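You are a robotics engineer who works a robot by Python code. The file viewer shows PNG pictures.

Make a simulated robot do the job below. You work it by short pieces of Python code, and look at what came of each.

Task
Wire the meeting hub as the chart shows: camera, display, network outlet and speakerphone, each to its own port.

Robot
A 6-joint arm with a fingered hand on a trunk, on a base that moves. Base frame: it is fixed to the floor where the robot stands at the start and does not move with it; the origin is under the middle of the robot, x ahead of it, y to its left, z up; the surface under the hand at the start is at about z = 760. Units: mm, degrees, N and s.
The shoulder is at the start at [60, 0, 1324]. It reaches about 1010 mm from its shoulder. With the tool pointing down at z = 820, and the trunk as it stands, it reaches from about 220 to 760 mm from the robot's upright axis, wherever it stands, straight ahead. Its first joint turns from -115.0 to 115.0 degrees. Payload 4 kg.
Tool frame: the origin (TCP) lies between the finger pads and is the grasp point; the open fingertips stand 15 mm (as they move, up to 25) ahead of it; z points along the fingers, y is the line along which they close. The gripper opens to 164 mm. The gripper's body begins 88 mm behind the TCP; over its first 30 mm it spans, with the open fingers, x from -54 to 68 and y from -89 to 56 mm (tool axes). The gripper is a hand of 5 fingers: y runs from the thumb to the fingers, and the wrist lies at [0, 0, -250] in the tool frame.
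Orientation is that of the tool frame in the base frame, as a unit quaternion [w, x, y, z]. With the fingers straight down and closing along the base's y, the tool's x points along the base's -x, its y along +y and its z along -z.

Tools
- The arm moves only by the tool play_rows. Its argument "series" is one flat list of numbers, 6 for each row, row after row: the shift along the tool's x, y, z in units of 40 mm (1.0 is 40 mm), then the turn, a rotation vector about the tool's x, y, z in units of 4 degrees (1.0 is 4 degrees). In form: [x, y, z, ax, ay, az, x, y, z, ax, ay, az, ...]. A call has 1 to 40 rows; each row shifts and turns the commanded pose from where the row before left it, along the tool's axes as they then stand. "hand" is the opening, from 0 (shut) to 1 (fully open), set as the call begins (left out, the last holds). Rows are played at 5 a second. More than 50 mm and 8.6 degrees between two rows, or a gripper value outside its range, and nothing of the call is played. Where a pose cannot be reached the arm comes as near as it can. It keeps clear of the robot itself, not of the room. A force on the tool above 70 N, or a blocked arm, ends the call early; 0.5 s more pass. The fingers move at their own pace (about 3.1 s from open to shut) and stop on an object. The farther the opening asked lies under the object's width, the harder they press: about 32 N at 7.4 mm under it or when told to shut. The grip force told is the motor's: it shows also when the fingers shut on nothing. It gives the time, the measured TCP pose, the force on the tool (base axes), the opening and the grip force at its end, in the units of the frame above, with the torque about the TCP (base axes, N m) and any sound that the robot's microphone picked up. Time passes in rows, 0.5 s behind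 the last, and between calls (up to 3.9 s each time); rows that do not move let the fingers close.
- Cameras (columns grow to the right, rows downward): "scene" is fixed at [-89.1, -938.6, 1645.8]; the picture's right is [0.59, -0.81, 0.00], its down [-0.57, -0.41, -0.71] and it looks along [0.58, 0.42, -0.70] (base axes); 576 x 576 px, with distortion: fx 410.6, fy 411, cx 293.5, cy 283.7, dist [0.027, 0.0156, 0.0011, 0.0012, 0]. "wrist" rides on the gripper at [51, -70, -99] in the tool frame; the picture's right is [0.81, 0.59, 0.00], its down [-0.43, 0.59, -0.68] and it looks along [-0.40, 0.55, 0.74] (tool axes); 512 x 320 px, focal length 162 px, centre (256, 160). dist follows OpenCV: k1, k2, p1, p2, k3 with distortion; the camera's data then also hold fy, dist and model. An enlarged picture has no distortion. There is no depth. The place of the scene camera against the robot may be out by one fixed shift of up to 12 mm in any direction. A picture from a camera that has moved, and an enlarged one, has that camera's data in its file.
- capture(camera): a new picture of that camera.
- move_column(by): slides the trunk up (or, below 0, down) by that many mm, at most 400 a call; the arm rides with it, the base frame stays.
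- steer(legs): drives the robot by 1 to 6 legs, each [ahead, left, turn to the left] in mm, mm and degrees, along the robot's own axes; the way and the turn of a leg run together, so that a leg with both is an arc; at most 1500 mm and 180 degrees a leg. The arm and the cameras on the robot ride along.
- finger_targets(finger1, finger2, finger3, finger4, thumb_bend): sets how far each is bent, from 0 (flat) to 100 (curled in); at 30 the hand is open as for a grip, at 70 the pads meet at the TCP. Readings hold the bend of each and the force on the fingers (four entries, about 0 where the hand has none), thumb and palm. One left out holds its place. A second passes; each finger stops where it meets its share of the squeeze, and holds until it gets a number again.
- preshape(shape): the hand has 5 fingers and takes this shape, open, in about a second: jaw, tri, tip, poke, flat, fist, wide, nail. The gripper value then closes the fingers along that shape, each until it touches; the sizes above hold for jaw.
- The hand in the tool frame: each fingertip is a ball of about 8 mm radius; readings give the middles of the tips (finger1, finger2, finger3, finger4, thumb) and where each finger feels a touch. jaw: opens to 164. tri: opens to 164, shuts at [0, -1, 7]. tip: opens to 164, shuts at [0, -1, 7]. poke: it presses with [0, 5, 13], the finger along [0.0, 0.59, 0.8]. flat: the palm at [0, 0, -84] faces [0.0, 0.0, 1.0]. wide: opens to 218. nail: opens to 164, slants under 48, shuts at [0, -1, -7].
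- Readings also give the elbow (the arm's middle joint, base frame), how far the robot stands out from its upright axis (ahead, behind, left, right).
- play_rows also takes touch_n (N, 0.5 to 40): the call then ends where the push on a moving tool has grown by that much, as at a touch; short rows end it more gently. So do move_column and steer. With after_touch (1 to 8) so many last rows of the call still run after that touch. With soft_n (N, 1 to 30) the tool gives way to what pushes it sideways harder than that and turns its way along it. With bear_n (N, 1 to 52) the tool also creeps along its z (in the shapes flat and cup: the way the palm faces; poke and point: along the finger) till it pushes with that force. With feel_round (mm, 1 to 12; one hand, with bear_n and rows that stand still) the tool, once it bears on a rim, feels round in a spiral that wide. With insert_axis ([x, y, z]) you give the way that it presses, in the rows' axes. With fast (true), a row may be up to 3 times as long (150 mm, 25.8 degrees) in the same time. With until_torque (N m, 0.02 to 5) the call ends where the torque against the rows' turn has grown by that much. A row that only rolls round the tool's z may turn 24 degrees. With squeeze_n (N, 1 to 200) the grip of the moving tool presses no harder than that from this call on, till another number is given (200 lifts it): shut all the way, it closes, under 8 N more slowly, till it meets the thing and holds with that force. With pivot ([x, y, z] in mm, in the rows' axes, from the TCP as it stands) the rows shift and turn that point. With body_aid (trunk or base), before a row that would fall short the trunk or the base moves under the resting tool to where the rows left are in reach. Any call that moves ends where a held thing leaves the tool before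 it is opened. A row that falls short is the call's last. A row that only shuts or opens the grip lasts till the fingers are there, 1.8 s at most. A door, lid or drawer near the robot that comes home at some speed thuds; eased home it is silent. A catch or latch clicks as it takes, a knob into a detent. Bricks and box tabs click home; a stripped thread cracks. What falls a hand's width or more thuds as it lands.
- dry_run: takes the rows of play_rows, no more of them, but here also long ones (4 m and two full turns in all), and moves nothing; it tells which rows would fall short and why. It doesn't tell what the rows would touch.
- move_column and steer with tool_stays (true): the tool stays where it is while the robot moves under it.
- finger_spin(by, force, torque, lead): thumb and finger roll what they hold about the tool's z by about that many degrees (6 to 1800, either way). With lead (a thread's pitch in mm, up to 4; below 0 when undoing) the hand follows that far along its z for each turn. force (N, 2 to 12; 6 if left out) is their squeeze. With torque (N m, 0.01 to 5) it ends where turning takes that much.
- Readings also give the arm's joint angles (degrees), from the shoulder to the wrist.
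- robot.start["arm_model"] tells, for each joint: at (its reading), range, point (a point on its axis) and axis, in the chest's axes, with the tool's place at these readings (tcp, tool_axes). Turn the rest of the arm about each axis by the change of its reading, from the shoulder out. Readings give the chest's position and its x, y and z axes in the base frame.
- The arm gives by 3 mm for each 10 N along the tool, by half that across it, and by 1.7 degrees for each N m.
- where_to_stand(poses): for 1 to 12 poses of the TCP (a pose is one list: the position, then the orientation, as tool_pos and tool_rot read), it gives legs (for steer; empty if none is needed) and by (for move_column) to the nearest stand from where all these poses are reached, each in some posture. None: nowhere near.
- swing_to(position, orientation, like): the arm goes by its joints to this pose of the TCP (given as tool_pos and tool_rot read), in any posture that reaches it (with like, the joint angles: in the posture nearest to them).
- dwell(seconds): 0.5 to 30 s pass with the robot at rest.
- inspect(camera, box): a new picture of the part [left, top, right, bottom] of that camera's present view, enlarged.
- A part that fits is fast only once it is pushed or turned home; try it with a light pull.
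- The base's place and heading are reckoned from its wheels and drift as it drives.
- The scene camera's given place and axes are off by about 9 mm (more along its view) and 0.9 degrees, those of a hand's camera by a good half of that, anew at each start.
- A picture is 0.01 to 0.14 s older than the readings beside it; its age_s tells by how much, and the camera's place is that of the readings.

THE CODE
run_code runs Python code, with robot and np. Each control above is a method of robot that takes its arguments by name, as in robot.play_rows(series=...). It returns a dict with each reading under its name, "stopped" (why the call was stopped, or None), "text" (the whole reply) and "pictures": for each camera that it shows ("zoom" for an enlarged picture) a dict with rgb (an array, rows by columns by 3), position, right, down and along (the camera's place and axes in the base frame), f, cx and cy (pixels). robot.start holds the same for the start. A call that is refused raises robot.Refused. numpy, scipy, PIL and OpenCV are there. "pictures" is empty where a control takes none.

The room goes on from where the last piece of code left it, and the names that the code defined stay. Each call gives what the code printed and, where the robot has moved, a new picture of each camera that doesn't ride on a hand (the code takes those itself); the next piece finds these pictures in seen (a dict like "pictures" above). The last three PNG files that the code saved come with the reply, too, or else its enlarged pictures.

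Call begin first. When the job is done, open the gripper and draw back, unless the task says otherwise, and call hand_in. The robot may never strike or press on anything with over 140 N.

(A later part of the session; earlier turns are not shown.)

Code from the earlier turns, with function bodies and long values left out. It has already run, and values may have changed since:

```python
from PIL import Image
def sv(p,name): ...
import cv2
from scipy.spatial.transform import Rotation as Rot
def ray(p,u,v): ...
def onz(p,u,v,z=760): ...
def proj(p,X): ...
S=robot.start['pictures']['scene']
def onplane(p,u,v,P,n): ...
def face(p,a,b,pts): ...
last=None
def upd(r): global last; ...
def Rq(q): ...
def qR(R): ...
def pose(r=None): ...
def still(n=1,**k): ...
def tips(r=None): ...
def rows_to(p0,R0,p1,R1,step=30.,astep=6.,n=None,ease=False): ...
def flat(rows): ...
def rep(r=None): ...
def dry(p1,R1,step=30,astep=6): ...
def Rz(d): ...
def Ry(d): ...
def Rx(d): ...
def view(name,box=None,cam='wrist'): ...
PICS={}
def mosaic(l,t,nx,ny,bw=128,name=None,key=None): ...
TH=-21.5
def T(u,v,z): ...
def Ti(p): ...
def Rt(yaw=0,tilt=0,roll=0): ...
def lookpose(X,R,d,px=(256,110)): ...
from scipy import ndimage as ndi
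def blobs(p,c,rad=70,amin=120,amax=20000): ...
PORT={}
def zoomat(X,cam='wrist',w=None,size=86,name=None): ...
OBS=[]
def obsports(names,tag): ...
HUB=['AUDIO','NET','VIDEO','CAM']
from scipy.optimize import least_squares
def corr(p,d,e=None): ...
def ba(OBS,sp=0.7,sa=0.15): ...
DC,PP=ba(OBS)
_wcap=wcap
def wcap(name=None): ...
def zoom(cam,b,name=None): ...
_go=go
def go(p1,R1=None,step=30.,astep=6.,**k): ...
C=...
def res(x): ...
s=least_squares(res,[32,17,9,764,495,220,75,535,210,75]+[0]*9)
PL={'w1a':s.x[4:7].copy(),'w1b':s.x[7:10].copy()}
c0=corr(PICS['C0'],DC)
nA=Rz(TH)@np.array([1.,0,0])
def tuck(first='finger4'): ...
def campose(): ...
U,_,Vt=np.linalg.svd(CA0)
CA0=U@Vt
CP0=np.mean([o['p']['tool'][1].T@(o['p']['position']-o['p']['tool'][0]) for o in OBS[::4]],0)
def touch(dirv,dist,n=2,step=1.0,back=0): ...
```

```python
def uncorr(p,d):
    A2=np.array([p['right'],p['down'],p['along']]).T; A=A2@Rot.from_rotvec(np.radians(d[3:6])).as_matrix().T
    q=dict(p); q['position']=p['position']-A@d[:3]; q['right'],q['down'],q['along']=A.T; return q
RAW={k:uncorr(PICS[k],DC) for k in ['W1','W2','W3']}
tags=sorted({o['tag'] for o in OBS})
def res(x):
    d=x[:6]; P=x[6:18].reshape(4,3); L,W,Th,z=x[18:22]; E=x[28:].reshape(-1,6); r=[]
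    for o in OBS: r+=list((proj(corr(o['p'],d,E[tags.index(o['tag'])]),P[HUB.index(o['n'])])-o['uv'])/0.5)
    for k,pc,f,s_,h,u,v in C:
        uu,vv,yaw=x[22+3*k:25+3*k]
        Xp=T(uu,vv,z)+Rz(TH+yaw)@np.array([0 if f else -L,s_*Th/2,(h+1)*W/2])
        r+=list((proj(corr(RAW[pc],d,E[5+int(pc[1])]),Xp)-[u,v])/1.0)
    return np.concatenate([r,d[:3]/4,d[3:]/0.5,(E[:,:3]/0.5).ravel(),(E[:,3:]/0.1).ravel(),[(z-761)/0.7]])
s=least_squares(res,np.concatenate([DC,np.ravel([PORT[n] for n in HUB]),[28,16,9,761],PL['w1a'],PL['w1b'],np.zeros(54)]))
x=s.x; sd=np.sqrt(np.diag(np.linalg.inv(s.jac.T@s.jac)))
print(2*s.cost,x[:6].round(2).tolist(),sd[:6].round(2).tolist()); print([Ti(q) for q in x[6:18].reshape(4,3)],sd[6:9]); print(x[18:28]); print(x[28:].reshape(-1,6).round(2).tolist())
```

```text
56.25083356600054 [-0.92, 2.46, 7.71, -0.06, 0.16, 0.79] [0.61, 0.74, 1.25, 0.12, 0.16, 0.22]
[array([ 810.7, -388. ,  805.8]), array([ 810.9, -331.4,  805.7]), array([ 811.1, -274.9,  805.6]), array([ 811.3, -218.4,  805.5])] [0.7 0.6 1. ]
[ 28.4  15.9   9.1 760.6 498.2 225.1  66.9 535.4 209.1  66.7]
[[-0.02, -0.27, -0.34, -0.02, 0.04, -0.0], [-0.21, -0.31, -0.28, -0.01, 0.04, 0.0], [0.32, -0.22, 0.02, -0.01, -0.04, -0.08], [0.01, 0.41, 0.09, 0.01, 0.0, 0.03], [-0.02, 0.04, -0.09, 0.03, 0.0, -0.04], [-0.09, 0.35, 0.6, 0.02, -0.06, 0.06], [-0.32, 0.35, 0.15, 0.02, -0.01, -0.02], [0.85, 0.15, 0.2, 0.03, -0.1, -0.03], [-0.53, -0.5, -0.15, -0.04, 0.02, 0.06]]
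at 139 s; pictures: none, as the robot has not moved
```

```python
DC=x[:6].copy(); 
for n,q in zip(HUB,x[6:18].reshape(4,3)): PORT[n]=q.copy()
PL={'w1a':x[22:25].copy(),'w1b':x[25:28].copy()}; ZT=760.8
go(T(600,-150,920),Rt(),quiet=True)
def ft(wait=0,**k):
    upd(robot.finger_targets(**k))
    if wait: upd(robot.dwell(seconds=wait))
    return last
upd(robot.preshape(shape='tip')); still(8,hand=0.8)
for f in ['finger1','finger4','finger3']:
    ft(3,**{f:100}); tips()
ft(1,finger2=63,thumb_bend=63); tips()
w=wcap('w.png'); c=proj(S,pose()[0]); zoom('scene',[c[0]-45,c[1]-60,c[0]+35,c[1]+20],'b.png')
```

```text
w 83.7 F 0.0 bend [100.0, 38.0, 38.0, 0.0, 40.0] 
   tips [[-19.7, 6.4, -46.6], [42.5, 59.3, 7.5], [-43.4, 59.3, 6.8], [-112.7, -36.5, -10.9], [0.1, -73.5, 6.9]] ff [0.0, 0.0, 0.1, 0.0, 0.0, 0.1]
w 87.3 F 0.1 bend [100.0, 38.0, 38.0, 89.0, 40.0] 
   tips [[-20.9, 8.4, -51.3], [42.5, 59.3, 7.5], [-43.4, 59.3, 6.8], [14.5, 4.8, -27.2], [0.1, -73.5, 6.9]] ff [0.0, 0.0, 0.1, 0.1, 0.0, 0.0]
w 89.2 F 0.1 bend [100.0, 38.0, 81.0, 91.0, 40.0] 
   tips [[-22.0, 6.7, -54.2], [42.5, 59.3, 7.5], [4.5, -1.0, -13.0], [15.1, 4.2, -29.9], [0.1, -73.5, 6.9]] ff [0.0, 0.0, 0.1, 0.0, 0.1, 0.1]
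w 53.9 F 0.0 bend [100.0, 63.0, 81.0, 91.0, 64.0] 
   tips [[-22.0, 6.7, -54.2], [13.5, 17.4, 7.5], [4.8, -2.0, -13.5], [15.1, 4.2, -29.9], [0.2, -20.0, 4.9]] ff [0.0, 0.1, 0.0, 0.0, 0.0, 0.0]
at 160 s; pictures: scene, w.png, b.png
```

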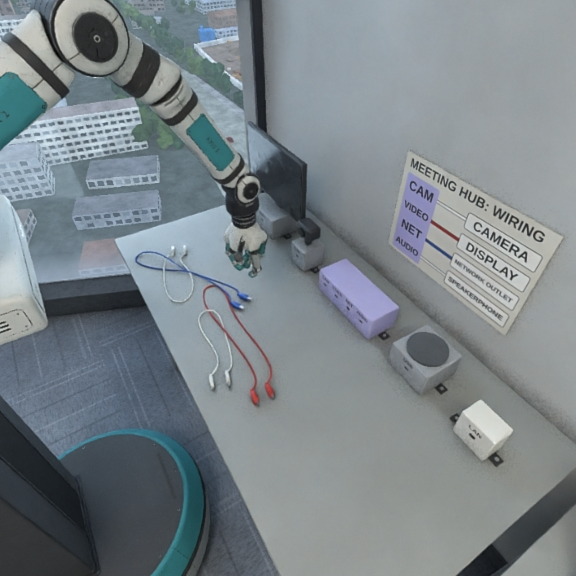

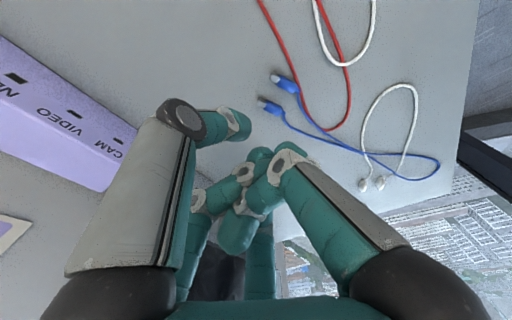

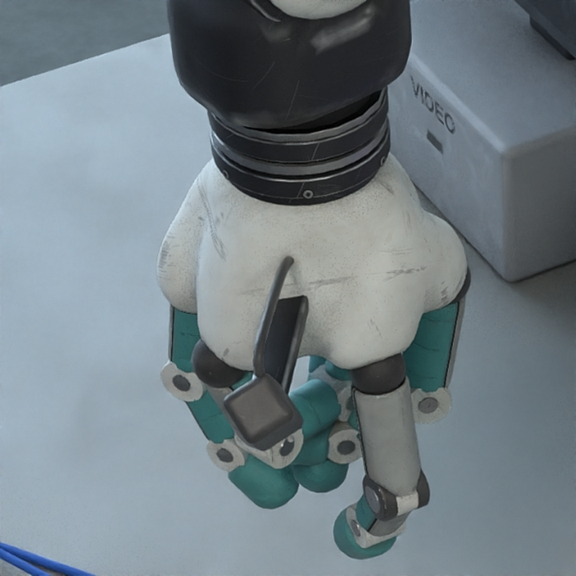

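```python
ft(1,finger2=20,thumb_bend=45); ft(2,finger3=40); ft(2,finger4=10); ft(3,finger1=0); tips()
ft(3,finger4=100,finger2=0); ft(1,finger3=60,thumb_bend=60); tips()
def G(psi=0,tilt=35,roll=0): return Rz(TH+psi)@Rx(roll)@Ry(-tilt)@Rx(180)@Rz(-18.3)
upd(robot.move_column(by=-0.1)) if False else None
go(T(560,-150,1000),Rt(-90),quiet=True)
go(T(560,-150,1000),G(0,0))
for by in [0]:
    for nm,(p,R) in dict(pick=(T(530,195,790),G(67)),cam=(T(790,-218,810),G(0))).items():
        print(nm,dry(p,R))
w=wcap('w.png')
```

```text
w 100.0 F 0.0 bend [0.0, 20.0, 40.0, 10.0, 40.0] 
   tips [[112.4, -36.2, -11.3], [60.1, 82.7, 0.6], [-40.9, 55.8, 6.5], [-108.7, -34.9, -9.5], [-0.4, -57.9, 7.5]] ff [0.0, 0.1, 0.0, 0.0, 0.0, 0.1]
w 98.5 F 0.0 bend [0.0, 8.0, 60.0, 100.0, 60.0] 
   tips [[112.4, -36.2, -11.3], [68.1, 94.1, -9.8], [-16.6, 22.9, 7.2], [20.0, 6.0, -47.3], [0.7, -28.6, 7.0]] ff [0.0, 0.0, 0.1, 0.0, 0.0, 0.0]
t 185.5 pos [466.3, -344.5, 999.9] F [0.0, -0.4, 0.0] T [0.01, 0.03, 0.01] stop None J [-9.6, 39.8, 0.0, 107.4, 0.3, 32.8, 80.9]
   err [ 0.2  0.3 -0.1] [ 0.2  0.1 -0.2]
pick every row is in reach
fingertips at the last pose, as now bent (base frame): [[564.0, 86.0, 853.0], [662.0, -10.0, 852.0], [581.0, -35.0, 779.0], [557.0, -20.0, 840.0], [542.0, 3.0, 778.0]]
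cam would fall short: row 10, 11 (row 10: joint 6 at its end (1 is at the shoulder); short by 17.0 mm and 3.0 degrees; another posture of the arm reaches the last pose; with body_aid the robot looks for a place from which the rows are in reach)
fingertips at the last pose, as now bent (base frame): [[748.0, -453.0, 875.0], [699.0, -581.0, 874.0], [644.0, -517.0, 800.0], [648.0, -488.0, 862.0], [664.0, -466.0, 800.0]]
at 185 s; pictures: scene, w.png
```

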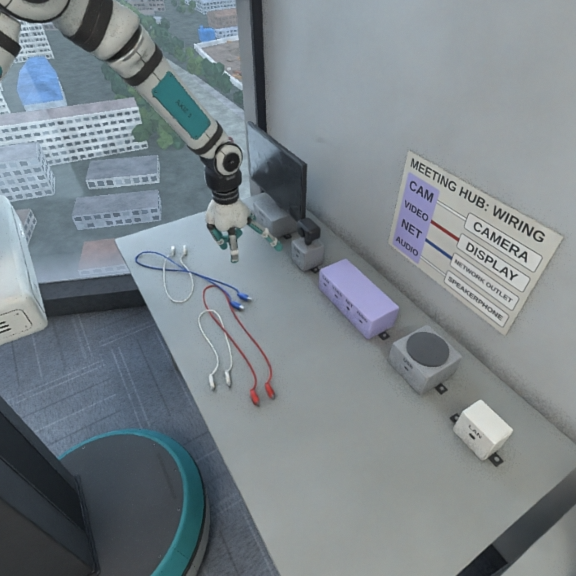

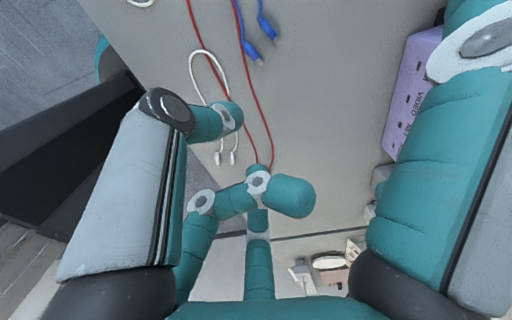

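```python
AM=robot.start['arm_model']
def fk(q,cp=None,cA=None):
    cp=np.array(last['chest position']) if cp is None else cp; cA=np.array(last['chest axes']).T if cA is None else cA
    p=np.array(AM['tcp']); R=np.array(AM['tool_axes']).T
    for i in range(6,-1,-1):
        if i==2: continue
        Q=Rot.from_rotvec(np.array(AM['axis'][i])*np.radians(q[i]-AM['at'][i])).as_matrix(); o=np.array(AM['point'][i])
        p=o+Q@(p-o); R=Q@R
    return cp+cA@p,cA@R
def ik(p,R,q0=None,d=(0,0,0)):
    q0=np.array(last['joint angles'] if q0 is None else q0,float); cp=np.array(last['chest position'])+T(*d)
    def f(x):
        pp,RR=fk(np.insert(x,2,0),cp); return np.concatenate([pp-p,np.degrees(Rot.from_matrix(RR@R.T).as_rotvec())*5,(x-np.delete(q0,2))*1e-3])
    s=least_squares(f,np.delete(q0,2)); return np.insert(s.x,2,0),np.linalg.norm(s.fun[:6])
print(fk(last['joint angles'])[0],last['tool_pos'])
for dz in [0,-200,-300,-400]:
    print(dz)
    for nm,(p,R) in dict(pick=(T(530,195,775),G(67)),cam=(T(790,-218,810),G(0)),cam_pre=(T(720,-218,830),G(0)),camera=(T(790,-60,810),G(0)),disp=(T(790,165,810),G(0)),aud=(T(790,-388,810),G(0))).items():
        q,e=ik(p,R,[0,50,0,90,0,30,80],(0,0,dz)); print('  ',nm,q,round(e,1))
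```

```text
[ 465.6 -346.1 1002.4] [466.3, -344.5, 999.9]
0
   pick [-35.9  78.9   0.   84.  -52.8 -22.1  95.8] 0.0
   cam [-1.9 80.1  0.  70.3  9.  -5.5 63.9] 0.0
   cam_pre [ -2.1  71.    0.   89.5   3.7 -15.6  69.6] 0.0
   camera [-16.8  83.1   0.   63.1  89.7  -9.4  -4.4] 0.0
   disp [-34.4 107.5   0.   11.8 -33.9  34.2 129.3] 11.9
   aud [ 14.4  82.4   0.   64.6 -82.1  -8.5 141.6] 0.0
-200
   pick [-35.9  49.6   0.  103.8 103.4  17.9 -59. ] 0.0
   cam [ -1.9  52.9   0.   88.5 -13.7   3.7  86.6] 0.0
   cam_pre [ -2.1  43.    0.  104.8  19.1  -3.   54. ] 0.0
   camera [-16.8  55.9   0.   82.3 -50.3  12.2 135. ] 0.0
   disp [-34.5  71.8   0.   50.5 -36.4  32.9 132.4] 0.0
   aud [14.4 55.3  0.  83.6 50.5 10.9  9.5] 0.0
-300
   pick [-35.9  36.6   0.  107.6  74.7  18.1 -28.9] 0.0
   cam [-1.9 41.9  0.  90.9 -4.1 12.1 77. ] 0.0
   cam_pre [ -2.1  31.2   0.  106.4  -7.5   7.5  80.6] 0.0
   camera [-16.8  45.3   0.   84.8 -30.9  18.4 114.9] 0.0
   disp [-34.5  61.8   0.   54.2 -31.4  38.2 126.4] 0.0
   aud [14.4 44.6  0.  86.1 29.4 17.3 31.2] 0.0
-400
   pick [-35.9  25.5   0.  107.4  48.3  23.6  -0.7] 0.0
   cam [-1.9 33.1  0.  89.3 -2.3 22.5 75. ] 0.0
   cam_pre [ -2.1  21.6   0.  104.   -3.   19.4  75.9] 0.0
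   camera [-16.8  36.9   0.   83.2 -20.6  27.5 103.7] 0.0
   disp [-34.5  55.1   0.   51.8 -26.5  46.2 119.8] 0.0
   aud [14.4 36.1  0.  84.5 19.1 26.6 42.3] 0.0
at 185 s; pictures: none, as the robot has not moved
```

```python
upd(robot.move_column(by=-250,tool_stays=True)); rep(); print(last['chest position'],last['stands out'])
```

```text
t 189.7 pos [467.1, -345.5, 1001.4] F [0.2, -0.4, 0.3] T [-0.02, 0.02, -0.03] stop None J [-9.5, 15.3, 0.0, 102.1, 0.2, 62.5, 80.8]
[-85.5, -215.4, 1074.0] [670.0, 331.0, 316.0, 317.0]
at 190 s; pictures: scene
```

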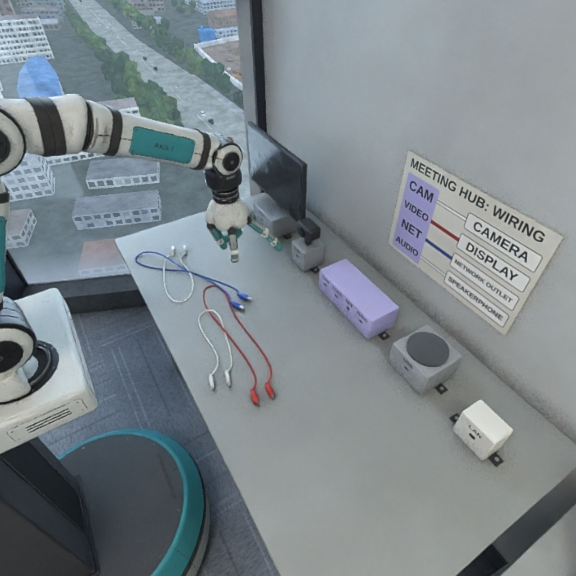

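```python
print(Ti(onz(S,97,405,900)),Ti(onz(S,55,288,940)))
go(T(560,-150,930),G(0,15),quiet=True)
upd(robot.move_column(by=-150,tool_stays=True)); rep(); print(last['chest position'],last['stands out'])
go(T(600,-50,900),G(20,35))
go(T(530,195,850),G(67,35),tail=3)
tips()
w=wcap('w.png')
```

```text
[ 156.5 -347.2  900. ] [155.2  -7.4 940. ]
t 193.8 pos [465.6, -343.3, 930.0] F [0.7, 0.2, -0.3] T [0.0, -0.02, 0.03] stop None J [-11.1, 1.9, 0.0, 108.4, -3.5, 55.0, 84.2]
[-85.3, -215.0, 924.0] [663.0, 331.0, 316.0, 317.0]
t 195.4 pos [541.2, -267.1, 899.5] F [1.0, 0.1, 0.5] T [-0.03, 0.0, -0.02] stop None J [-18.3, 3.2, 0.0, 116.9, 2.7, 24.9, 67.6]
   err [ 1.3 -0.7 -0.5] [ 0.1  0.1 -0. ]
t 197.8 pos [563.8, -13.8, 849.5] F [-0.25, 0.74, -0.09] T [0.03, -0.01, 0.04] stop None J [-35.7, 18.4, 0.0, 105.3, 36.7, 30.5, 11.7]
   err [-0.8 -1.  -0.5] [-0.1 -0.3  0.5]
w 98.4 F 0.1 bend [0.0, 8.0, 60.0, 100.0, 60.0] 
   tips [[112.4, -36.2, -11.3], [68.1, 94.1, -9.8], [-16.6, 22.9, 7.2], [20.0, 6.0, -47.3], [0.7, -28.6, 7.0]] ff [0.1, 0.0, 0.1, 0.0, 0.1, 0.1]
at 198 s; pictures: scene, w.png
```

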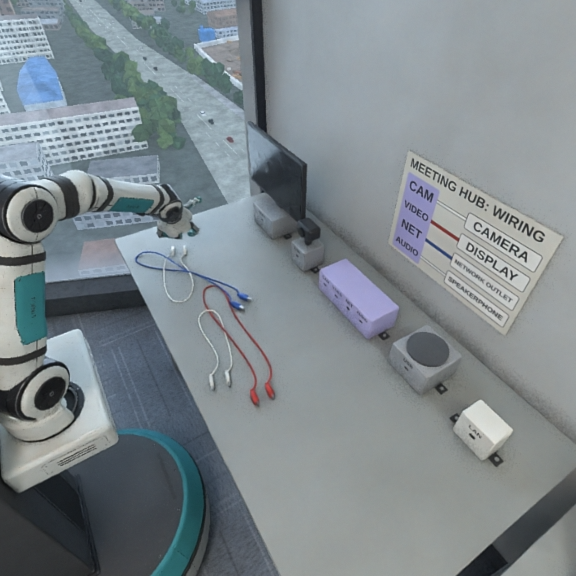

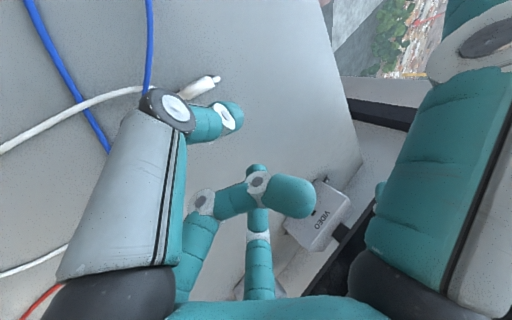

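```python
from scipy.spatial import ConvexHull
KIND={'usb':dict(L=28.3,W=16,T=9,Ln=10,Wn=12,Tn=4.5,ch=2.5,cs=1.2,Lb=10,rb0=4.2,rb1=2.7)}
def parts(k):
    b=np.array([[x,y*k['W']/2,z*k['T']/2] for x in (0,-k['L']) for y in (1,-1) for z in (1,-1)],float)
    n=np.array([[x,y*(k['Wn']/2-s),z*(k['Tn']/2-s)] for x,s in ((0,0),(k['Ln']-k['ch'],0),(k['Ln'],k['cs'])) for y in (1,-1) for z in (1,-1)],float)
    a=np.linspace(0,2*np.pi,12,endpoint=False)
    c=np.array([[x,r*np.cos(t),r*np.sin(t)] for x,r in ((-k['L'],k['rb0']),(-k['L']-k['Lb'],k['rb1'])) for t in a])
    return [b,n,c]
def projN(p,X):
    X=np.atleast_2d(X); d=X-p['position']; z=d@p['along']
    return np.stack([p['cx']+p['f']*(d@p['right'])/z,p['cy']+p['f']*(d@p['down'])/z],1)
def overlay(p,P,R,k,col=(255,255,0),im=None,s=1):
    im=p['rgb'].copy() if im is None else im
    for V in parts(k):
        uv=projN(p,P+V@R.T); h=ConvexHull(uv).vertices
        cv2.polylines(im,[np.round((uv[h]*s-.5)*16).astype(np.int32)],True,col,1,cv2.LINE_AA,4)
    return im
def samples(p,P,R,k,use=(0,1),sp=4):
    PV=parts(k); UV=[projN(p,P+V@R.T) for V in PV]; H=[ConvexHull(u) for u in UV]; out=[]
    for j in use:
        h=H[j].vertices
        for a,b in zip(h,np.roll(h,-1)):
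            e=UV[j][b]-UV[j][a]; l=np.linalg.norm(e)
            if l<6: continue
            nrm=np.array([e[1],-e[0]])/l
            for t in np.linspace(2.5/l,1-2.5/l,max(2,int(l/sp))):
                q=UV[j][a]+t*e
                if any((H[i].equations[:,:2]@q+H[i].equations[:,2]).max()<2 for i in range(3) if i!=j): continue
                out.append((j,a,b,t,q,nrm))
    return out
def prep(p):
    if 'lab' not in p:
        p['lab']=cv2.GaussianBlur(cv2.cvtColor(p['rgb'].astype(np.float32)/255,cv2.COLOR_RGB2Lab),(0,0),0.8)
        r,g,b=[p['rgb'][...,i].astype(int) for i in range(3)]
        p['teal']=ndi.binary_dilation((g-r>22)&(b-r>15)&(g>b-18),iterations=3)
def edges(p,sm,rad,minc=1.5):
    prep(p); ts=np.arange(-rad,rad+.01,.5); out=[]; Hh,Ww=p['teal'].shape
    for j,a,b,t,q,n in sm:
        pts=q[None]+ts[:,None]*n[None]-.5
        if pts.min()<1 or pts[:,0].max()>Ww-2 or pts[:,1].max()>Hh-2: continue
        qi=(q-n*4).astype(int)
        if p['teal'][min(Hh-1,max(0,qi[1])),min(Ww-1,max(0,qi[0]))]: continue
        v=np.stack([ndi.map_coordinates(p['lab'][...,c],[pts[:,1],pts[:,0]],order=1) for c in range(3)],1)
        g=np.linalg.norm(np.gradient(v,.5,axis=0),axis=1); i=np.argmax(g*(1-0.3*(ts/rad)**2))
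        if g[i]<minc or i in (0,len(ts)-1): continue
        den=g[i-1]-2*g[i]+g[i+1]; o=np.clip(0.5*(g[i-1]-g[i+1])/den,-1,1) if den<0 else 0
        out.append((j,a,b,t,q+n*(ts[i]+o*.5),n))
    return out
def fitplug(pics,P0,R0,k,sp=(4,4,4),sr=(8,8,8),rads=(16,10,6,4,3),use=(0,1),free=(),verbose=True):
    k=dict(k); x=np.concatenate([np.zeros(6),[k[f] for f in free]]); x0=x.copy(); sg=np.array(list(sp)+list(sr)+[2]*len(free),float)
    def un(x):
        kk=dict(k); kk.update(dict(zip(free,x[6:]))); return P0+x[:3],Rot.from_rotvec(Rz(TH)@np.radians(x[3:6])).as_matrix()@R0,kk
    for rad in rads:
        P,R,kk=un(x); EE=[edges(p,samples(p,P,R,kk,use),rad) for p in pics]
        AR=[[np.array([e[i] for e in E]) for i in range(6)] if E else None for E in EE]
        def res(x):
            P,R,kk=un(x); PV=parts(kk); off=np.cumsum([0]+[len(v) for v in PV]); V=np.vstack(PV); r=[]
            for p,A in zip(pics,AR):
                if A is None: continue
                j,a,b,t,q,n=A; uv=projN(p,P+V@R.T); u=uv[off[j]+a]*(1-t[:,None])+uv[off[j]+b]*t[:,None]
                r.append(((u-q)*n).sum(1))
            r=np.concatenate(r); c=max(0.8,rad/5); rr=np.sign(r)*np.sqrt(np.log1p((r/c)**2))*0.7
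            res.r=r
            return np.concatenate([rr,(x-x0)/sg])
        s=least_squares(res,x); x=s.x; res(x)
    sd=np.sqrt(np.diag(np.linalg.inv(s.jac.T@s.jac)))
    P,R,kk=un(x)
    if verbose: print('fit n',len(res.r),'inl',(abs(res.r)<1.2).sum(),'P',Ti(P),'ypr',ypr(R),'sd',sd[:6].round(2).tolist(),{f:round(float(kk[f]),2) for f in free})
    return P,R,kk
def ypr(R): return Rot.from_matrix(Rz(-TH)@R).as_euler('ZYX',degrees=True)
def crop(im,c,w=340,h=260):
    x=int(np.clip(c[0]-w/2,0,im.shape[1]-w)); y=int(np.clip(c[1]-h/2,0,im.shape[0]-h)); return im[y:y+h,x:x+w]
for k_ in RAW: PICS[k_]=corr(RAW[k_],DC)
ims=[]
PLUG={}
for n in ['w1a','w1b']:
    pcs=[PICS[k_] for k_ in ['W1','W2','W3']]
    P,R,kk=fitplug(pcs,T(*PL[n][:2],ZT+8),Rz(TH+PL[n][2])@Rx(90),KIND['usb'],rads=(8,6,4,3),free=('L','W','T','Ln','Wn','Tn','ch','cs'))
    PLUG[n]=(P,R)
    ims.append(np.hstack([crop(overlay(p,P,R,kk),proj(p,P-R[:,0]*12)) for p in pcs]))
Image.fromarray(np.vstack(ims)).save('a.png')
```

```text
fit n 260 inl 237 P [498.3 224.6 769.4] ypr [66.8  0.2 92. ] sd [0.07, 0.07, 0.06, 0.23, 0.13, 0.08] {'L': 27.95, 'W': 19.74, 'T': 7.61, 'Ln': 10.44, 'Wn': 15.07, 'Tn': 3.41, 'ch': 3.37, 'cs': 0.66}
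fit n 245 inl 230 P [535.7 210.  769. ] ypr [66.8  0.7 89.2] sd [0.06, 0.06, 0.08, 0.24, 0.14, 0.09] {'L': 29.4, 'W': 19.03, 'T': 7.92, 'Ln': 8.93, 'Wn': 14.6, 'Tn': 3.53, 'ch': 1.82, 'cs': 0.98}
at 198 s; pictures: a.png
```

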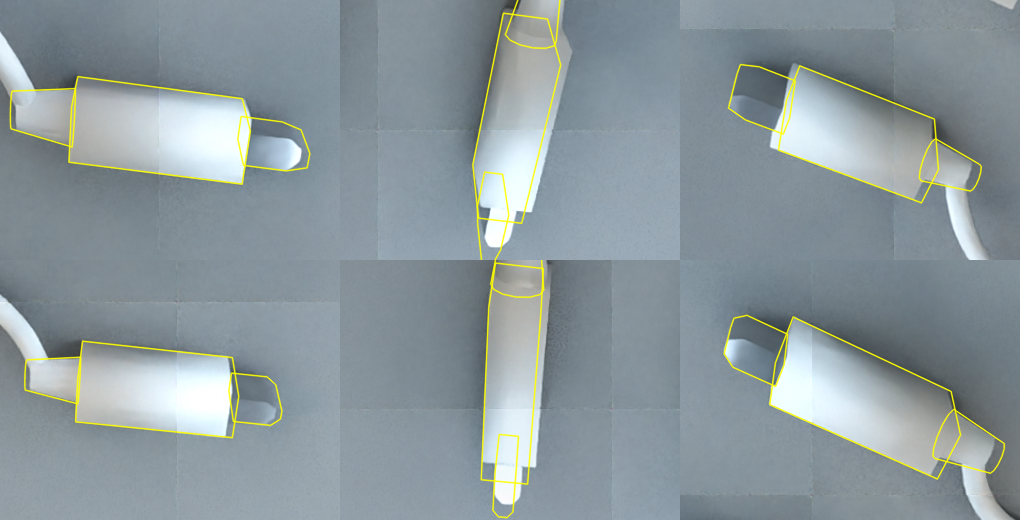

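```python
def fitplug(pics,P0,R0,k,sp=(4,4,4),sr=(8,8,8),rads=(16,10,6,4,3),use=(0,1),free=(),verbose=True,se=0.7):
    k=dict(k); ne=len(pics) if len(pics)>1 else 0; nf=len(free)
    x=np.concatenate([np.zeros(6),[k[f] for f in free],np.zeros(3*ne)]); x0=x.copy(); sg=np.array(list(sp)+list(sr)+[1]*nf+[se]*(3*ne),float)
    def un(x):
        kk=dict(k); kk.update(dict(zip(free,x[6:6+nf]))); E=x[6+nf:].reshape(-1,3) if ne else np.zeros((1,3))
        return P0+Rz(TH)@x[:3],Rot.from_rotvec(Rz(TH)@np.radians(x[3:6])).as_matrix()@R0,kk,E
    for it,rad in enumerate(rads):
        P,R,kk,E=un(x); EE=[edges(p,samples(p,P+e,R,kk,use if rad<8 else (0,)),rad) for p,e in zip(pics,E)]
        AR=[[np.array([e[i] for e in E_]) for i in range(6)] if E_ else None for E_ in EE]
        s2=sg.copy()
        if rad>5: s2[6:6+nf]=0.01
        def res(x):
            P,R,kk,E=un(x); PV=parts(kk); off=np.cumsum([0]+[len(v) for v in PV]); V=np.vstack(PV); r=[]
            for p,A,e in zip(pics,AR,E):
                if A is None: continue
                j,a,b,t,q,n=A; uv=projN(p,P+e+V@R.T); u=uv[off[j]+a]*(1-t[:,None])+uv[off[j]+b]*t[:,None]
                r.append(((u-q)*n).sum(1))
            r=np.concatenate(r); c=max(0.8,rad/4); rr=np.sign(r)*np.sqrt(np.log1p((r/c)**2))*0.7
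            res.r=r
            return np.concatenate([rr,(x-x0)/s2])
        s=least_squares(res,x); x=s.x; res(x)
    sd=np.sqrt(np.diag(np.linalg.inv(s.jac.T@s.jac)))
    P,R,kk,E=un(x); fitplug.E=E; fitplug.q=(len(res.r),int((abs(res.r)<1.2).sum()))
    if verbose: print('fit n,inl',fitplug.q,'P',Ti(P),'ypr',ypr(R),'sd',sd[:6].round(2).tolist(),{f:round(float(kk[f]),2) for f in free})
    return P,R,kk
ims=[]
for n in ['w1a','w1b']:
    pcs=[PICS[k_] for k_ in ['W1','W2','W3']]
    P,R,kk=fitplug(pcs,T(*PL[n][:2],ZT+8),Rz(TH+PL[n][2])@Rx(90),KIND['usb'],rads=(14,10,7,5,4,3,3),sp=(3,3,.5),sr=(2,2,5),free=('L','W','T','Ln','Wn','Tn','ch','cs'))
    PLUG[n]=(P,R); print(fitplug.E)
    ims.append(np.hstack([crop(overlay(p,P+e,R,kk),proj(p,P-R[:,0]*12)) for p,e in zip(pcs,fitplug.E)]))
Image.fromarray(np.vstack(ims)).save('a.png')
# port sizes
for n in HUB:
    sz=[]
    for o in OBS:
        if o['n']==n:
            p=corr(o['p'],DC); h=cv2.convexHull(o['pts'])[:,0]+.5; Q=np.array([Ti(onplane(p,*q,PORT[n],nA)) for q in h]); sz.append(np.ptp(Q,axis=0)[1:])
    print(n,np.median(sz,0))
```

```text
fit n,inl (347, 334) P [498.1 225.1 768.7] ypr [66.8  0.2 89.9] sd [0.41, 0.42, 0.45, 0.21, 0.15, 0.07] {'L': 28.41, 'W': 16.15, 'T': 9.07, 'Ln': 9.1, 'Wn': 12.46, 'Tn': 4.48, 'ch': 1.89, 'cs': 1.1}
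[[ 0.4 -0.4 -0.2]
 [-1.1 -0.4 -0.1]
 [ 0.7  0.8  0.1]]
fit n,inl (339, 332) P [535.2 209.1 768.6] ypr [66.7  0.3 90. ] sd [0.41, 0.42, 0.45, 0.23, 0.19, 0.07] {'L': 28.45, 'W': 15.82, 'T': 9.15, 'Ln': 9.07, 'Wn': 12.23, 'Tn': 4.56, 'ch': 2.07, 'cs': 1.03}
[[ 0.4 -0.3 -0.2]
 [-1.  -0.3 -0.2]
 [ 0.6  0.7  0. ]]
AUDIO [13.4  5.7]
NET [13.1  9. ]
VIDEO [15.4  5.8]
CAM [13.4  5.7]
at 198 s; pictures: a.png
```

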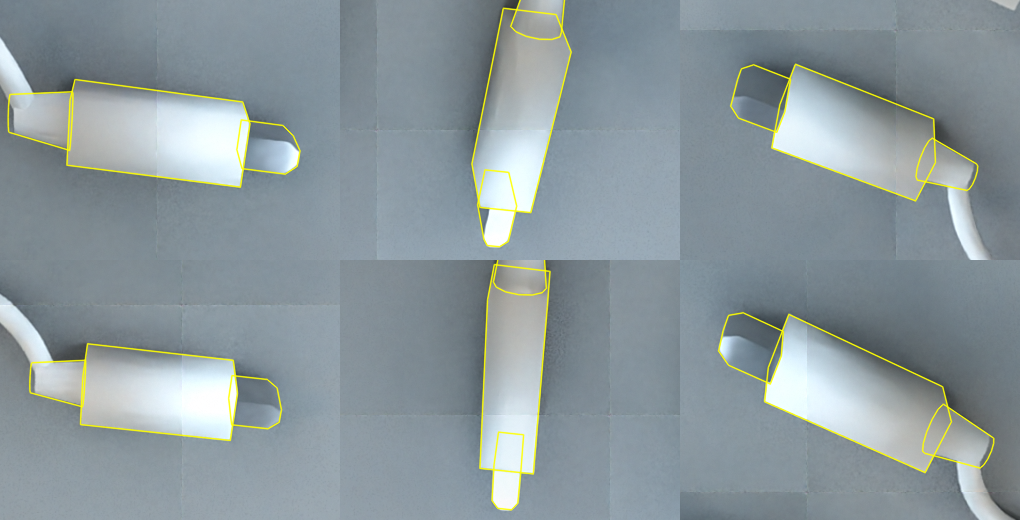

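```python
KIND['usb'].update(L=28.2,W=16,T=9,Ln=9,Wn=12.1,Tn=4.5,ch=2,cs=1,Lb=9)
FI=dict(f1=0,f2=1,f3=2,f4=3,th=4)
def tipw(i,r=None):
    r=r or last; p,R=pose(r); return p+R@np.array(r['fingertips'][FI[i]])
def put(pt,X,R,**k): return go(np.array(X)-R@np.array(pt),R,**k)
def fine(pt,X,R,tol=0.8,n=2,**k):
    put(pt,X,R,tail=3,quiet=True,**k)
    for i in range(n):
        if last['stopped']: break
        p,Rm=pose(); 
        if np.linalg.norm(p+Rm@pt-X)<tol: break
        put(pt,X,R,tail=3,quiet=True,**k)
def sceneat(X,size=50,name='s.png'):
    return zoomat(X,'scene',size=size,name=name)
P,R=PLUG['w1b']; psi=ypr(R)[0]; Rp=Rz(TH+psi); Cb=P+Rp@[-14,0,0]; Cb[2]=ZT
th=np.array(last['fingertips'][4]); Rg=G(psi,35)
put(th,Cb+Rp@[0,17,45],Rg,quiet=True)
fine(th,Cb+Rp@[0,17,13.5],Rg,step=8); rep(); tips()
w=wcap('w.png'); sceneat(Cb+[10,-15,0],60)
```

```text
t 201.2 pos [573.8, -17.3, 785.5] F [-0.25, 0.17, -0.12] T [0.02, -0.03, 0.01] stop None J [-35.1, 25.0, 0.0, 106.1, 46.1, 24.8, 1.5]
w 98.4 F 0.1 bend [0.0, 8.0, 60.0, 100.0, 60.0] 
   tips [[112.4, -36.2, -11.3], [68.1, 94.1, -9.8], [-16.6, 22.9, 7.2], [20.0, 6.0, -47.3], [0.7, -28.6, 7.0]] ff [0.0, 0.0, 0.0, 0.0, 0.1, 0.0]
at 201 s; pictures: scene, w.png, s.png
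```

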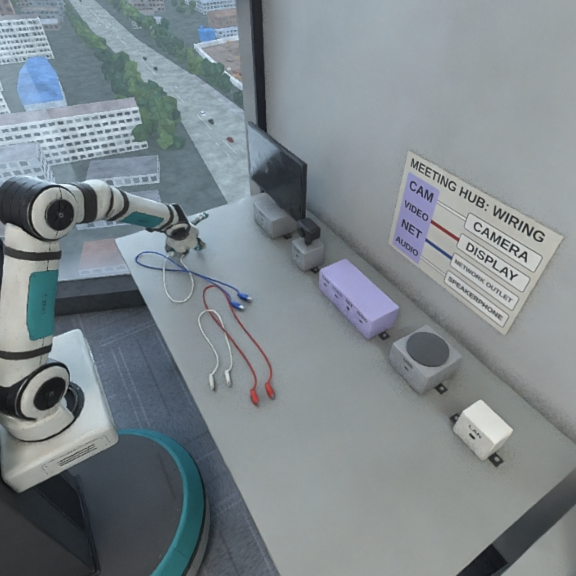

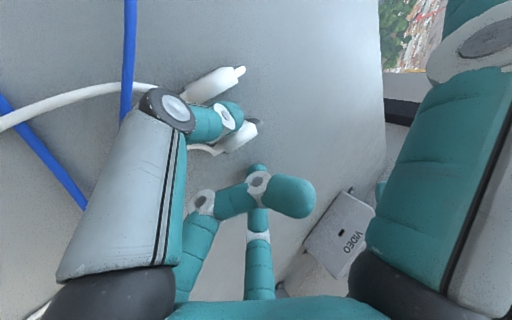

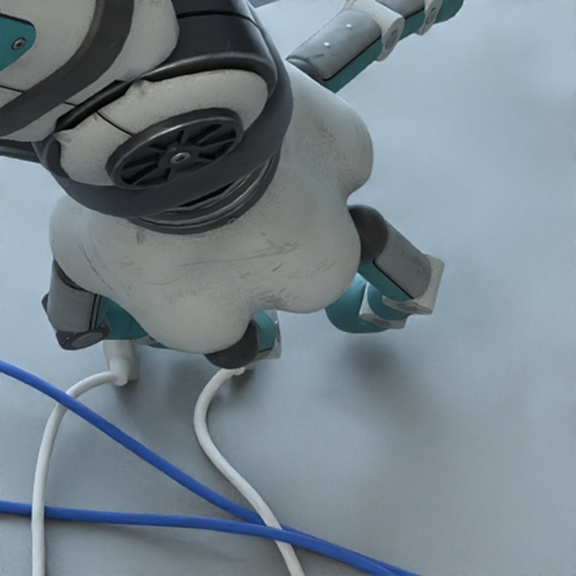

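```python
def path(pt,Xs,R,step=1.5,**k):
    p0,R0=pose(); rows=[]
    for X in Xs:
        p1=np.array(X)-R@pt; rows+=rows_to(p0,R0,p1,R,step=step); p0,R0=p1,R
    upd(robot.play_rows(series=flat(rows+[[0]*6]*2),**k)); rep()
path(th,[Cb+Rp@[0,12.5,13.5],Cb+Rp@[0,5,16],Cb+Rp@[0,-1,16.5]],Rg)
w=wcap(); zoomat(Cb,w=w,size=160,name='w.png')
```

```text
t 204.5 pos [589.1, -28.8, 787.0] F [-0.43, 0.13, -0.12] T [0.03, 0.01, 0.02] stop None J [-33.4, 26.4, 0.0, 103.6, 45.3, 26.7, 0.7]
at 205 s; pictures: scene, w.png
```

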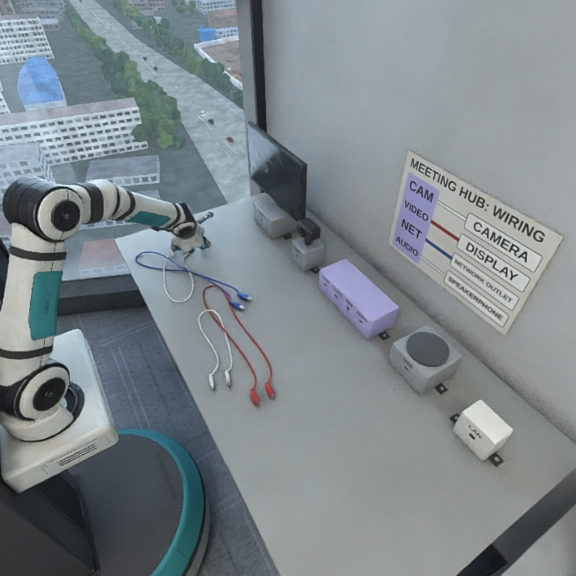

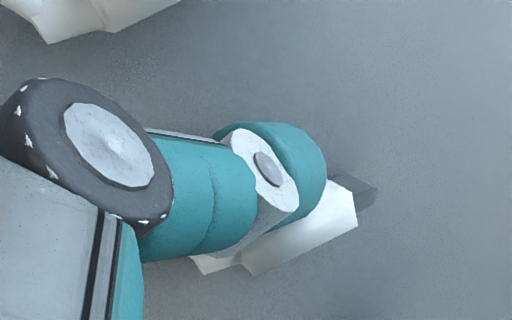

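```python
put(th,Cb+Rp@[0,8,24],Rg,step=3,quiet=True)
put(th,Cb+Rp@[-15,25,35],Rg,step=8,tail=3,quiet=True)
w=wcap('w.png'); z=zoomat(Cb+Rp@[0,-10,4],w=w,size=100,name='z.png')
```

```text
at 208 s; pictures: scene, w.png, z.png
```

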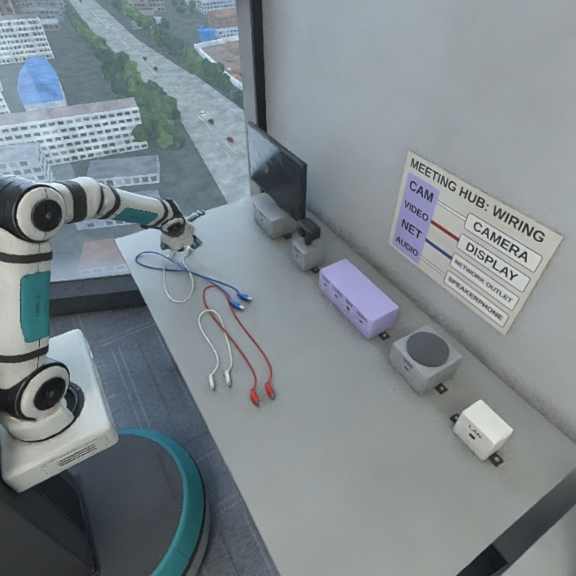

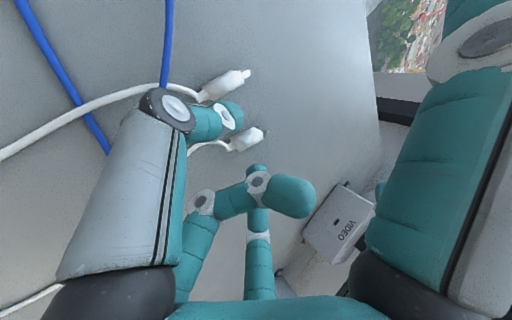

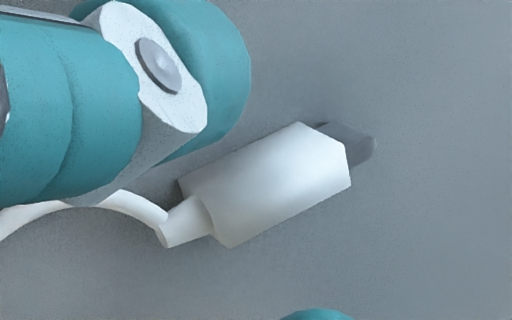

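```python
def locate(p,nose,boot,kind,states=(0,90),name='a.png',**kw):
    k=KIND[kind]; best=None; ims=[]
    for roll in states:
        h=ZT+(k['T'] if roll==0 else k['W'])/2
        a=onz(p,*nose,h); b=onz(p,*boot,h); n=(a-b)/np.linalg.norm(a-b); psi=np.degrees(np.arctan2(n[1],n[0]))
        P0=(a+b)/2+n*((k['L']+k['Lb']-k['Ln'])/2)
        P,R,_=fitplug([p],P0,Rz(psi)@Rx(roll),k,sp=(3,3,0.3),sr=(6,6,6),rads=(16,12,8,5,3),**kw)
        sc=fitplug.q[1]; ims.append(overlay(p,P,R,k))
        if best is None or sc>best[0]: best=(sc,P,R,roll)
    Image.fromarray(np.hstack(ims)).save(name); return best[1:]
P,R,roll=locate(z,(372,147),(163,237),'usb')
```

```text
fit n,inl (72, 67) P [549.7 200.3 765.2] ypr [60.1 -4.7 23.2] sd [0.25, 0.18, 0.3, 0.97, 1.05, 1.19] {}
fit n,inl (98, 95) P [547.4 201.5 768.6] ypr [56.3  1.6 89.7] sd [0.22, 0.08, 0.26, 0.65, 0.43, 0.4] {}
at 208 s; pictures: a.png
```

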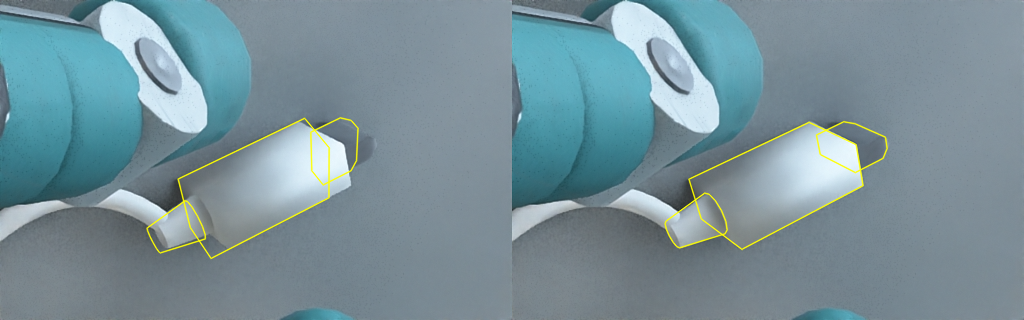

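```python
PLUG['w1b']=(P,R); psi=ypr(R)[0]; Rp=Rz(TH+psi); Cb=P+Rp@[-14,0,0]; Cb[2]=ZT; Rg=G(psi,35)
th=np.array(last['fingertips'][4])
fine(th,Cb+Rp@[0,-1,32],Rg,step=8)
fine(th,Cb+Rp@[0,-1,22],Rg,step=2); rep(); tips(); print(Rp.T@(tipw('th')-Cb))
z0=zoomat(Cb,size=130)
path(th,[Cb+Rp@[0,-10,23]],Rg); tips(); print(Rp.T@(tipw('th')-Cb))
z1=zoomat(Cb,size=130)
Image.fromarray(np.hstack([z0['rgb'],z1['rgb']])).save('a.png')
```

```text
t 214.8 pos [591.1, -41.7, 798.2] F [-1.77, -1.16, 12.01] T [0.22, 0.31, 0.07] stop None J [-34.4, 24.2, 0.0, 105.4, 36.5, 21.7, 18.7]
   err [0.9 1.1 4.9] [ 0.1  0.3 -0. ]
t 216.5 pos [588.4, -42.8, 783.5] F [-0.52, -0.03, 3.37] T [-0.01, 0.02, 0.04] stop None J [-34.5, 24.8, 0.0, 106.4, 38.9, 20.0, 15.6]
   err [-1.8 -0.  -9.8] [-0.4 -0.   0.4]
t 216.5 pos [588.4, -42.8, 783.5] F [-0.52, -0.03, 3.37] T [-0.01, 0.02, 0.04] stop None J [-34.5, 24.8, 0.0, 106.4, 38.9, 20.0, 15.6]
w 98.1 F 0.0 bend [0.0, 8.0, 60.0, 100.0, 59.0] 
   tips [[112.4, -36.2, -11.3], [68.1, 94.1, -9.8], [-16.6, 22.9, 7.2], [20.0, 6.0, -47.3], [-0.8, -29.2, 6.1]] ff [0.0, 0.0, 0.0, 0.1, 0.1, 0.0]
[-3.5 -0.  11.9]
t 219.0 pos [594.7, -49.5, 794.3] F [0.22, -0.57, 0.05] T [-0.02, 0.0, -0.01] stop None J [-33.5, 24.5, 0.0, 105.2, 38.2, 21.7, 16.5]
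w 98.2 F 0.1 bend [0.0, 8.0, 60.0, 100.0, 60.0] 
   tips [[112.4, -36.2, -11.3], [68.1, 94.1, -9.8], [-16.6, 22.9, 7.2], [20.0, 6.0, -47.3], [-0.3, -29.1, 6.6]] ff [0.0, 0.0, 0.0, 0.0, 0.0, 0.0]
[-1.1 -8.9 22.8]
at 219 s; pictures: scene, a.png
```

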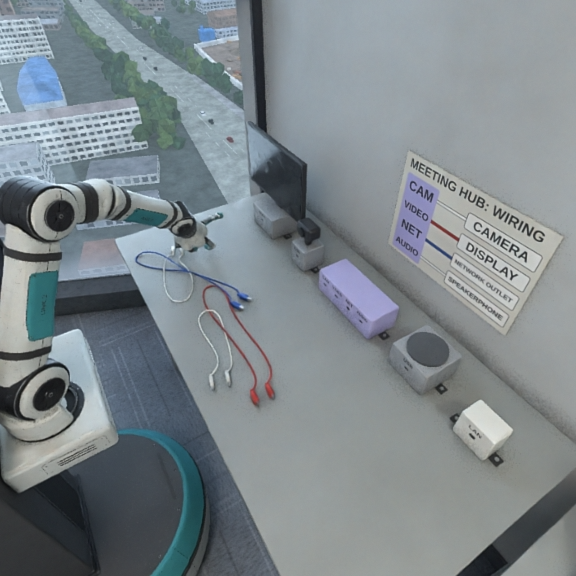

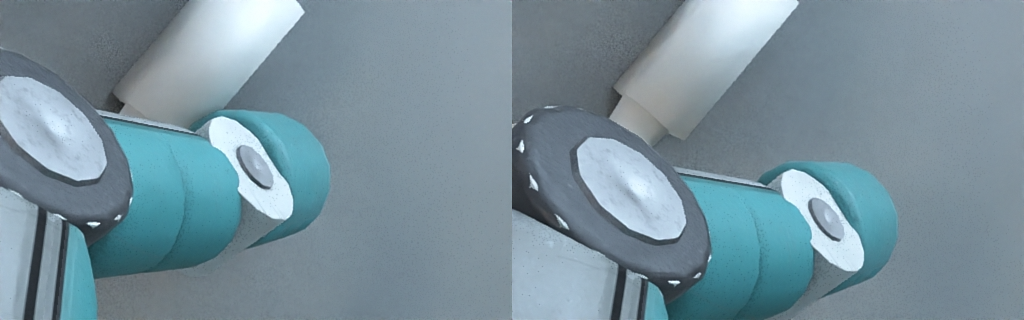

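```python
put(th,Cb+Rp@[-10,10,50],Rg,step=8,quiet=True)
put(th,Cb+Rp@[-25,70,45],Rg,step=15,tail=3,quiet=True)
w=wcap('w.png'); z=zoomat(Cb+Rp@[0,25,4],w=w,size=130,name='z.png')
```

```text
at 222 s; pictures: scene, w.png, z.png
```

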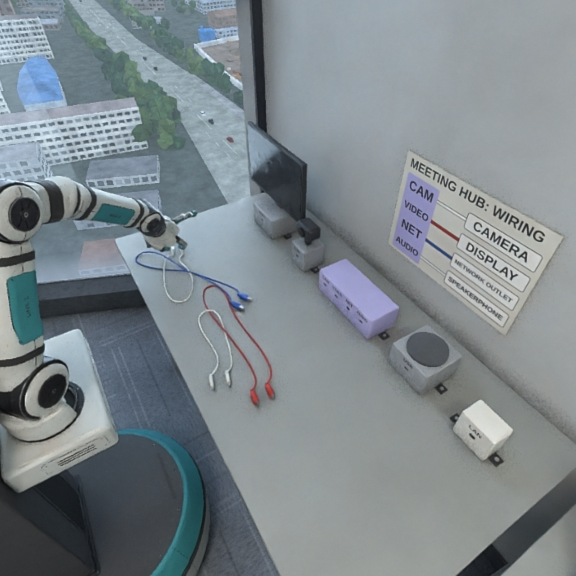

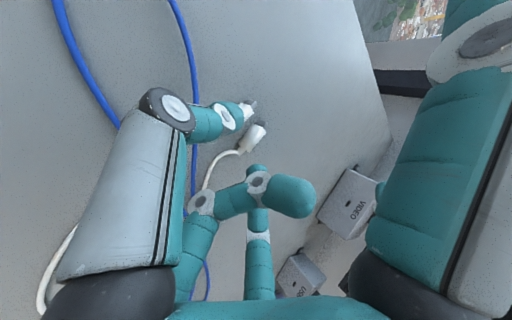

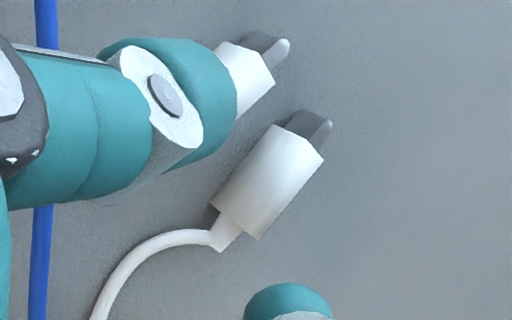

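```python
P,R,roll=locate(z,(325,125),(208,243),'usb'); PLUG['w1b']=(P,R)
go(T(620,120,840),G(40,35),quiet=True)
for tilt,roll_ in [(35,-8),(35,8),(0,-8)]:
    Rg=G(40,tilt,roll_); pt=np.array(last['fingertips'][4 if roll_<0 else 2])
    put(pt,T(620,120,ZT+40),Rg,quiet=True); put(pt,T(620,120,ZT+16),Rg,quiet=True,tail=2)
    touch([0,0,-1],10,1.5,step=0.5); tips(); print('heights',tipw('th')[2]-ZT,tipw('f3')[2]-ZT,'cam',campose()[0][2]-pose()[0][2])
    go(pose()[0]+[0,0,25],quiet=True)
print(last['text'])
```

```text
fit n,inl (70, 63) P [527.6 213.  765.3] ypr [76.6 -1.1  8.1] sd [0.25, 0.12, 0.29, 1.32, 1.31, 1.27] {}
fit n,inl (80, 65) P [524.6 213.8 768.9] ypr [75.6 -0.1 91.6] sd [0.26, 0.11, 0.29, 1.53, 0.92, 1.31] {}
t 229.5 pos [632.3, -137.0, 783.6] F [0.0, -0.7, 1.6] T [0.06, 0.05, 0.0] stop stopped in row 17: the force on the tool changed by as much as was asked; the commanded pose now lies on the row's line, as far along as the tool got J [-30.7, 26.5, 0.0, 104.1, -3.5, 13.9, 62.6]
w 98.2 F 0.6 bend [0.0, 8.0, 60.0, 100.0, 60.0] 
   tips [[112.4, -36.2, -11.3], [68.1, 94.1, -9.8], [-16.6, 22.9, 7.2], [20.0, 6.0, -47.3], [0.0, -28.4, 6.1]] ff [0.0, 0.0, 0.0, 0.0, 0.8, 0.0]
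heights 9.149865243936006 15.762202299103478 cam 0.5814036516014767
t 236.5 pos [616.4, -91.3, 783.6] F [-0.3, -0.6, 3.5] T [-0.09, -0.06, -0.03] stop stopped in row 20: the force on the tool changed by as much as was asked; the commanded pose now lies on the row's line, as far along as the tool got J [-29.8, 26.7, 0.0, 104.1, 40.6, 20.0, 28.5]
w 98.2 F 1.5 bend [0.0, 8.0, 60.0, 100.0, 60.0] 
   tips [[112.4, -36.2, -11.3], [68.1, 94.1, -9.8], [-16.4, 22.5, 6.7], [20.0, 6.0, -47.3], [0.0, -28.4, 6.1]] ff [0.0, 0.1, 3.2, 0.1, 0.0, 0.1]
heights 16.568741886120733 8.827751117690127 cam 0.043633197655481126
t 243.8 pos [637.9, -137.1, 779.9] F [0.3, -1.3, 3.0] T [0.05, 0.04, 0.02] stop stopped in row 15: the force on the tool changed by as much as was asked; the commanded pose now lies on the row's line, as far along as the tool got J [-33.3, 45.7, 0.0, 66.0, -8.3, 67.7, 67.8]
w 98.2 F 1.0 bend [0.0, 8.0, 60.0, 100.0, 60.0] 
   tips [[112.4, -36.2, -11.3], [68.1, 94.1, -9.8], [-16.8, 23.3, 6.8], [20.0, 6.0, -47.3], [-0.3, -28.1, 7.5]] ff [0.0, 0.0, 0.1, 0.0, 1.9, 0.0]
heights 8.150262126736948 16.059462065130674 cam -0.22710902584265114
time_s: 244.6
tool_pos: [637.0, -136.4, 804.5]
tool_rot: [0.067, 0.947, 0.314, -0.002]
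ft_force: [0.1, 0.2, -0.6]
wrist_torque: [0.02, 0.02, -0.01]
grip_width: 98.2
gripper_force: 0.1
shape: fingers
bend: [0.0, 8.0, 60.0, 100.0, 60.0]
finger forces: [0.0, 0.1, 0.0, 0.0, 0.0, 0.0]
fingertips: [[112.4, -36.2, -11.3], [68.1, 94.1, -9.8], [-16.8, 23.3, 6.8], [20.0, 6.0, -47.3], [-0.9, -28.6, 7.4]]
joint angles: [-33.3, 44.2, 0.0, 64.8, -8.2, 70.3, 67.4]
elbow: [237.2, -184.3, 1149.9]
joints allow a turn about the tool's z of: [100.0, -240.0]
trunk travel left (down, up): [-452.0, 538.0]
robot x, y, heading: [-87.3, -220.6, -21.9]
stands out: [768.0, 331.0, 470.0, 317.0]
chest position: [-83.6, -214.3, 923.3]
chest axes: [[0.9279, -0.3727, -0.0018], [0.3727, 0.9279, -0.0022], [0.0025, 0.0014, 1.0]]
at 245 s; pictures: scene, a.png
```

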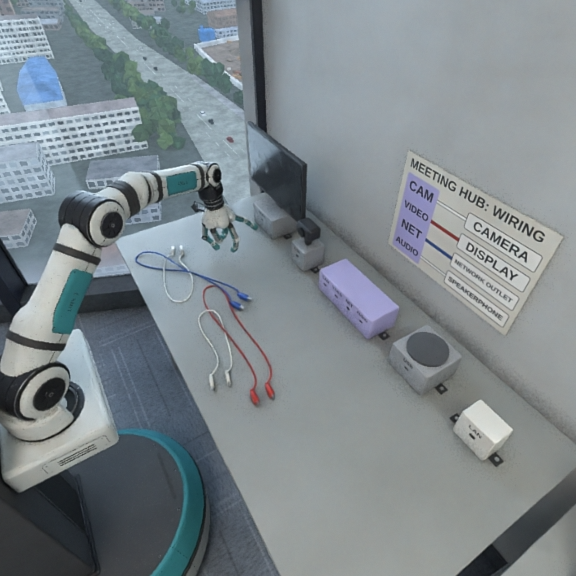

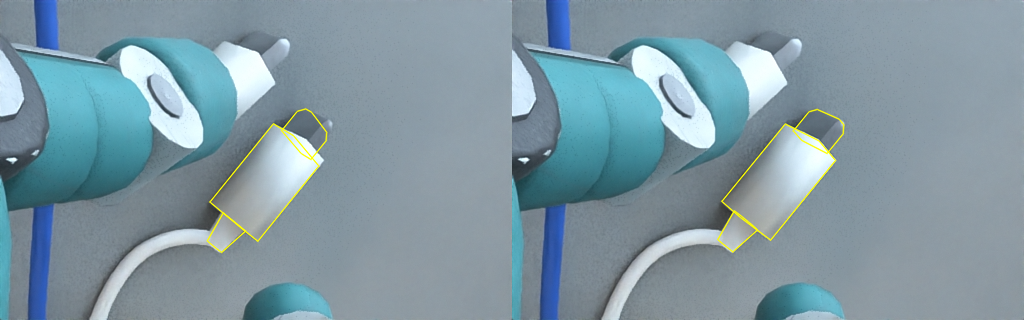

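```python
P,R=PLUG['w1b']; psi=ypr(R)[0]; Rp=Rz(TH+psi); Cb=P+Rp@[-14,0,0]; Cb[2]=ZT
go(pose()[0]+[0,0,40],quiet=True)
Rg=G(psi,35,15); f3=np.array([-16.7,23.,6.9])
put(f3,Cb+Rp@[0,0,70],Rg,quiet=True)
fine(f3,Cb+Rp@[0,0,33],Rg,step=10)
w=wcap('w.png'); z=zoomat(Cb+[0,0,8],w=w,size=110)
P2,R2,_=fitplug([z],P,R,KIND['usb'],sp=(3,3,.5),sr=(3,3,6))
Image.fromarray(overlay(z,P2,R2,KIND['usb'])).save('z.png')
print(Rp.T@(tipw('f3')-Cb),Rp.T@(P2-P))
```

```text
fit n,inl (62, 60) P [523.8 213.6 769.3] ypr [75.3 -0.2 90.7] sd [0.23, 0.1, 0.43, 0.99, 0.56, 0.52] {}
[ 0.1 -0.8 33.2] [-0.4  0.7  0.3]
at 249 s; pictures: scene, w.png, z.png
```

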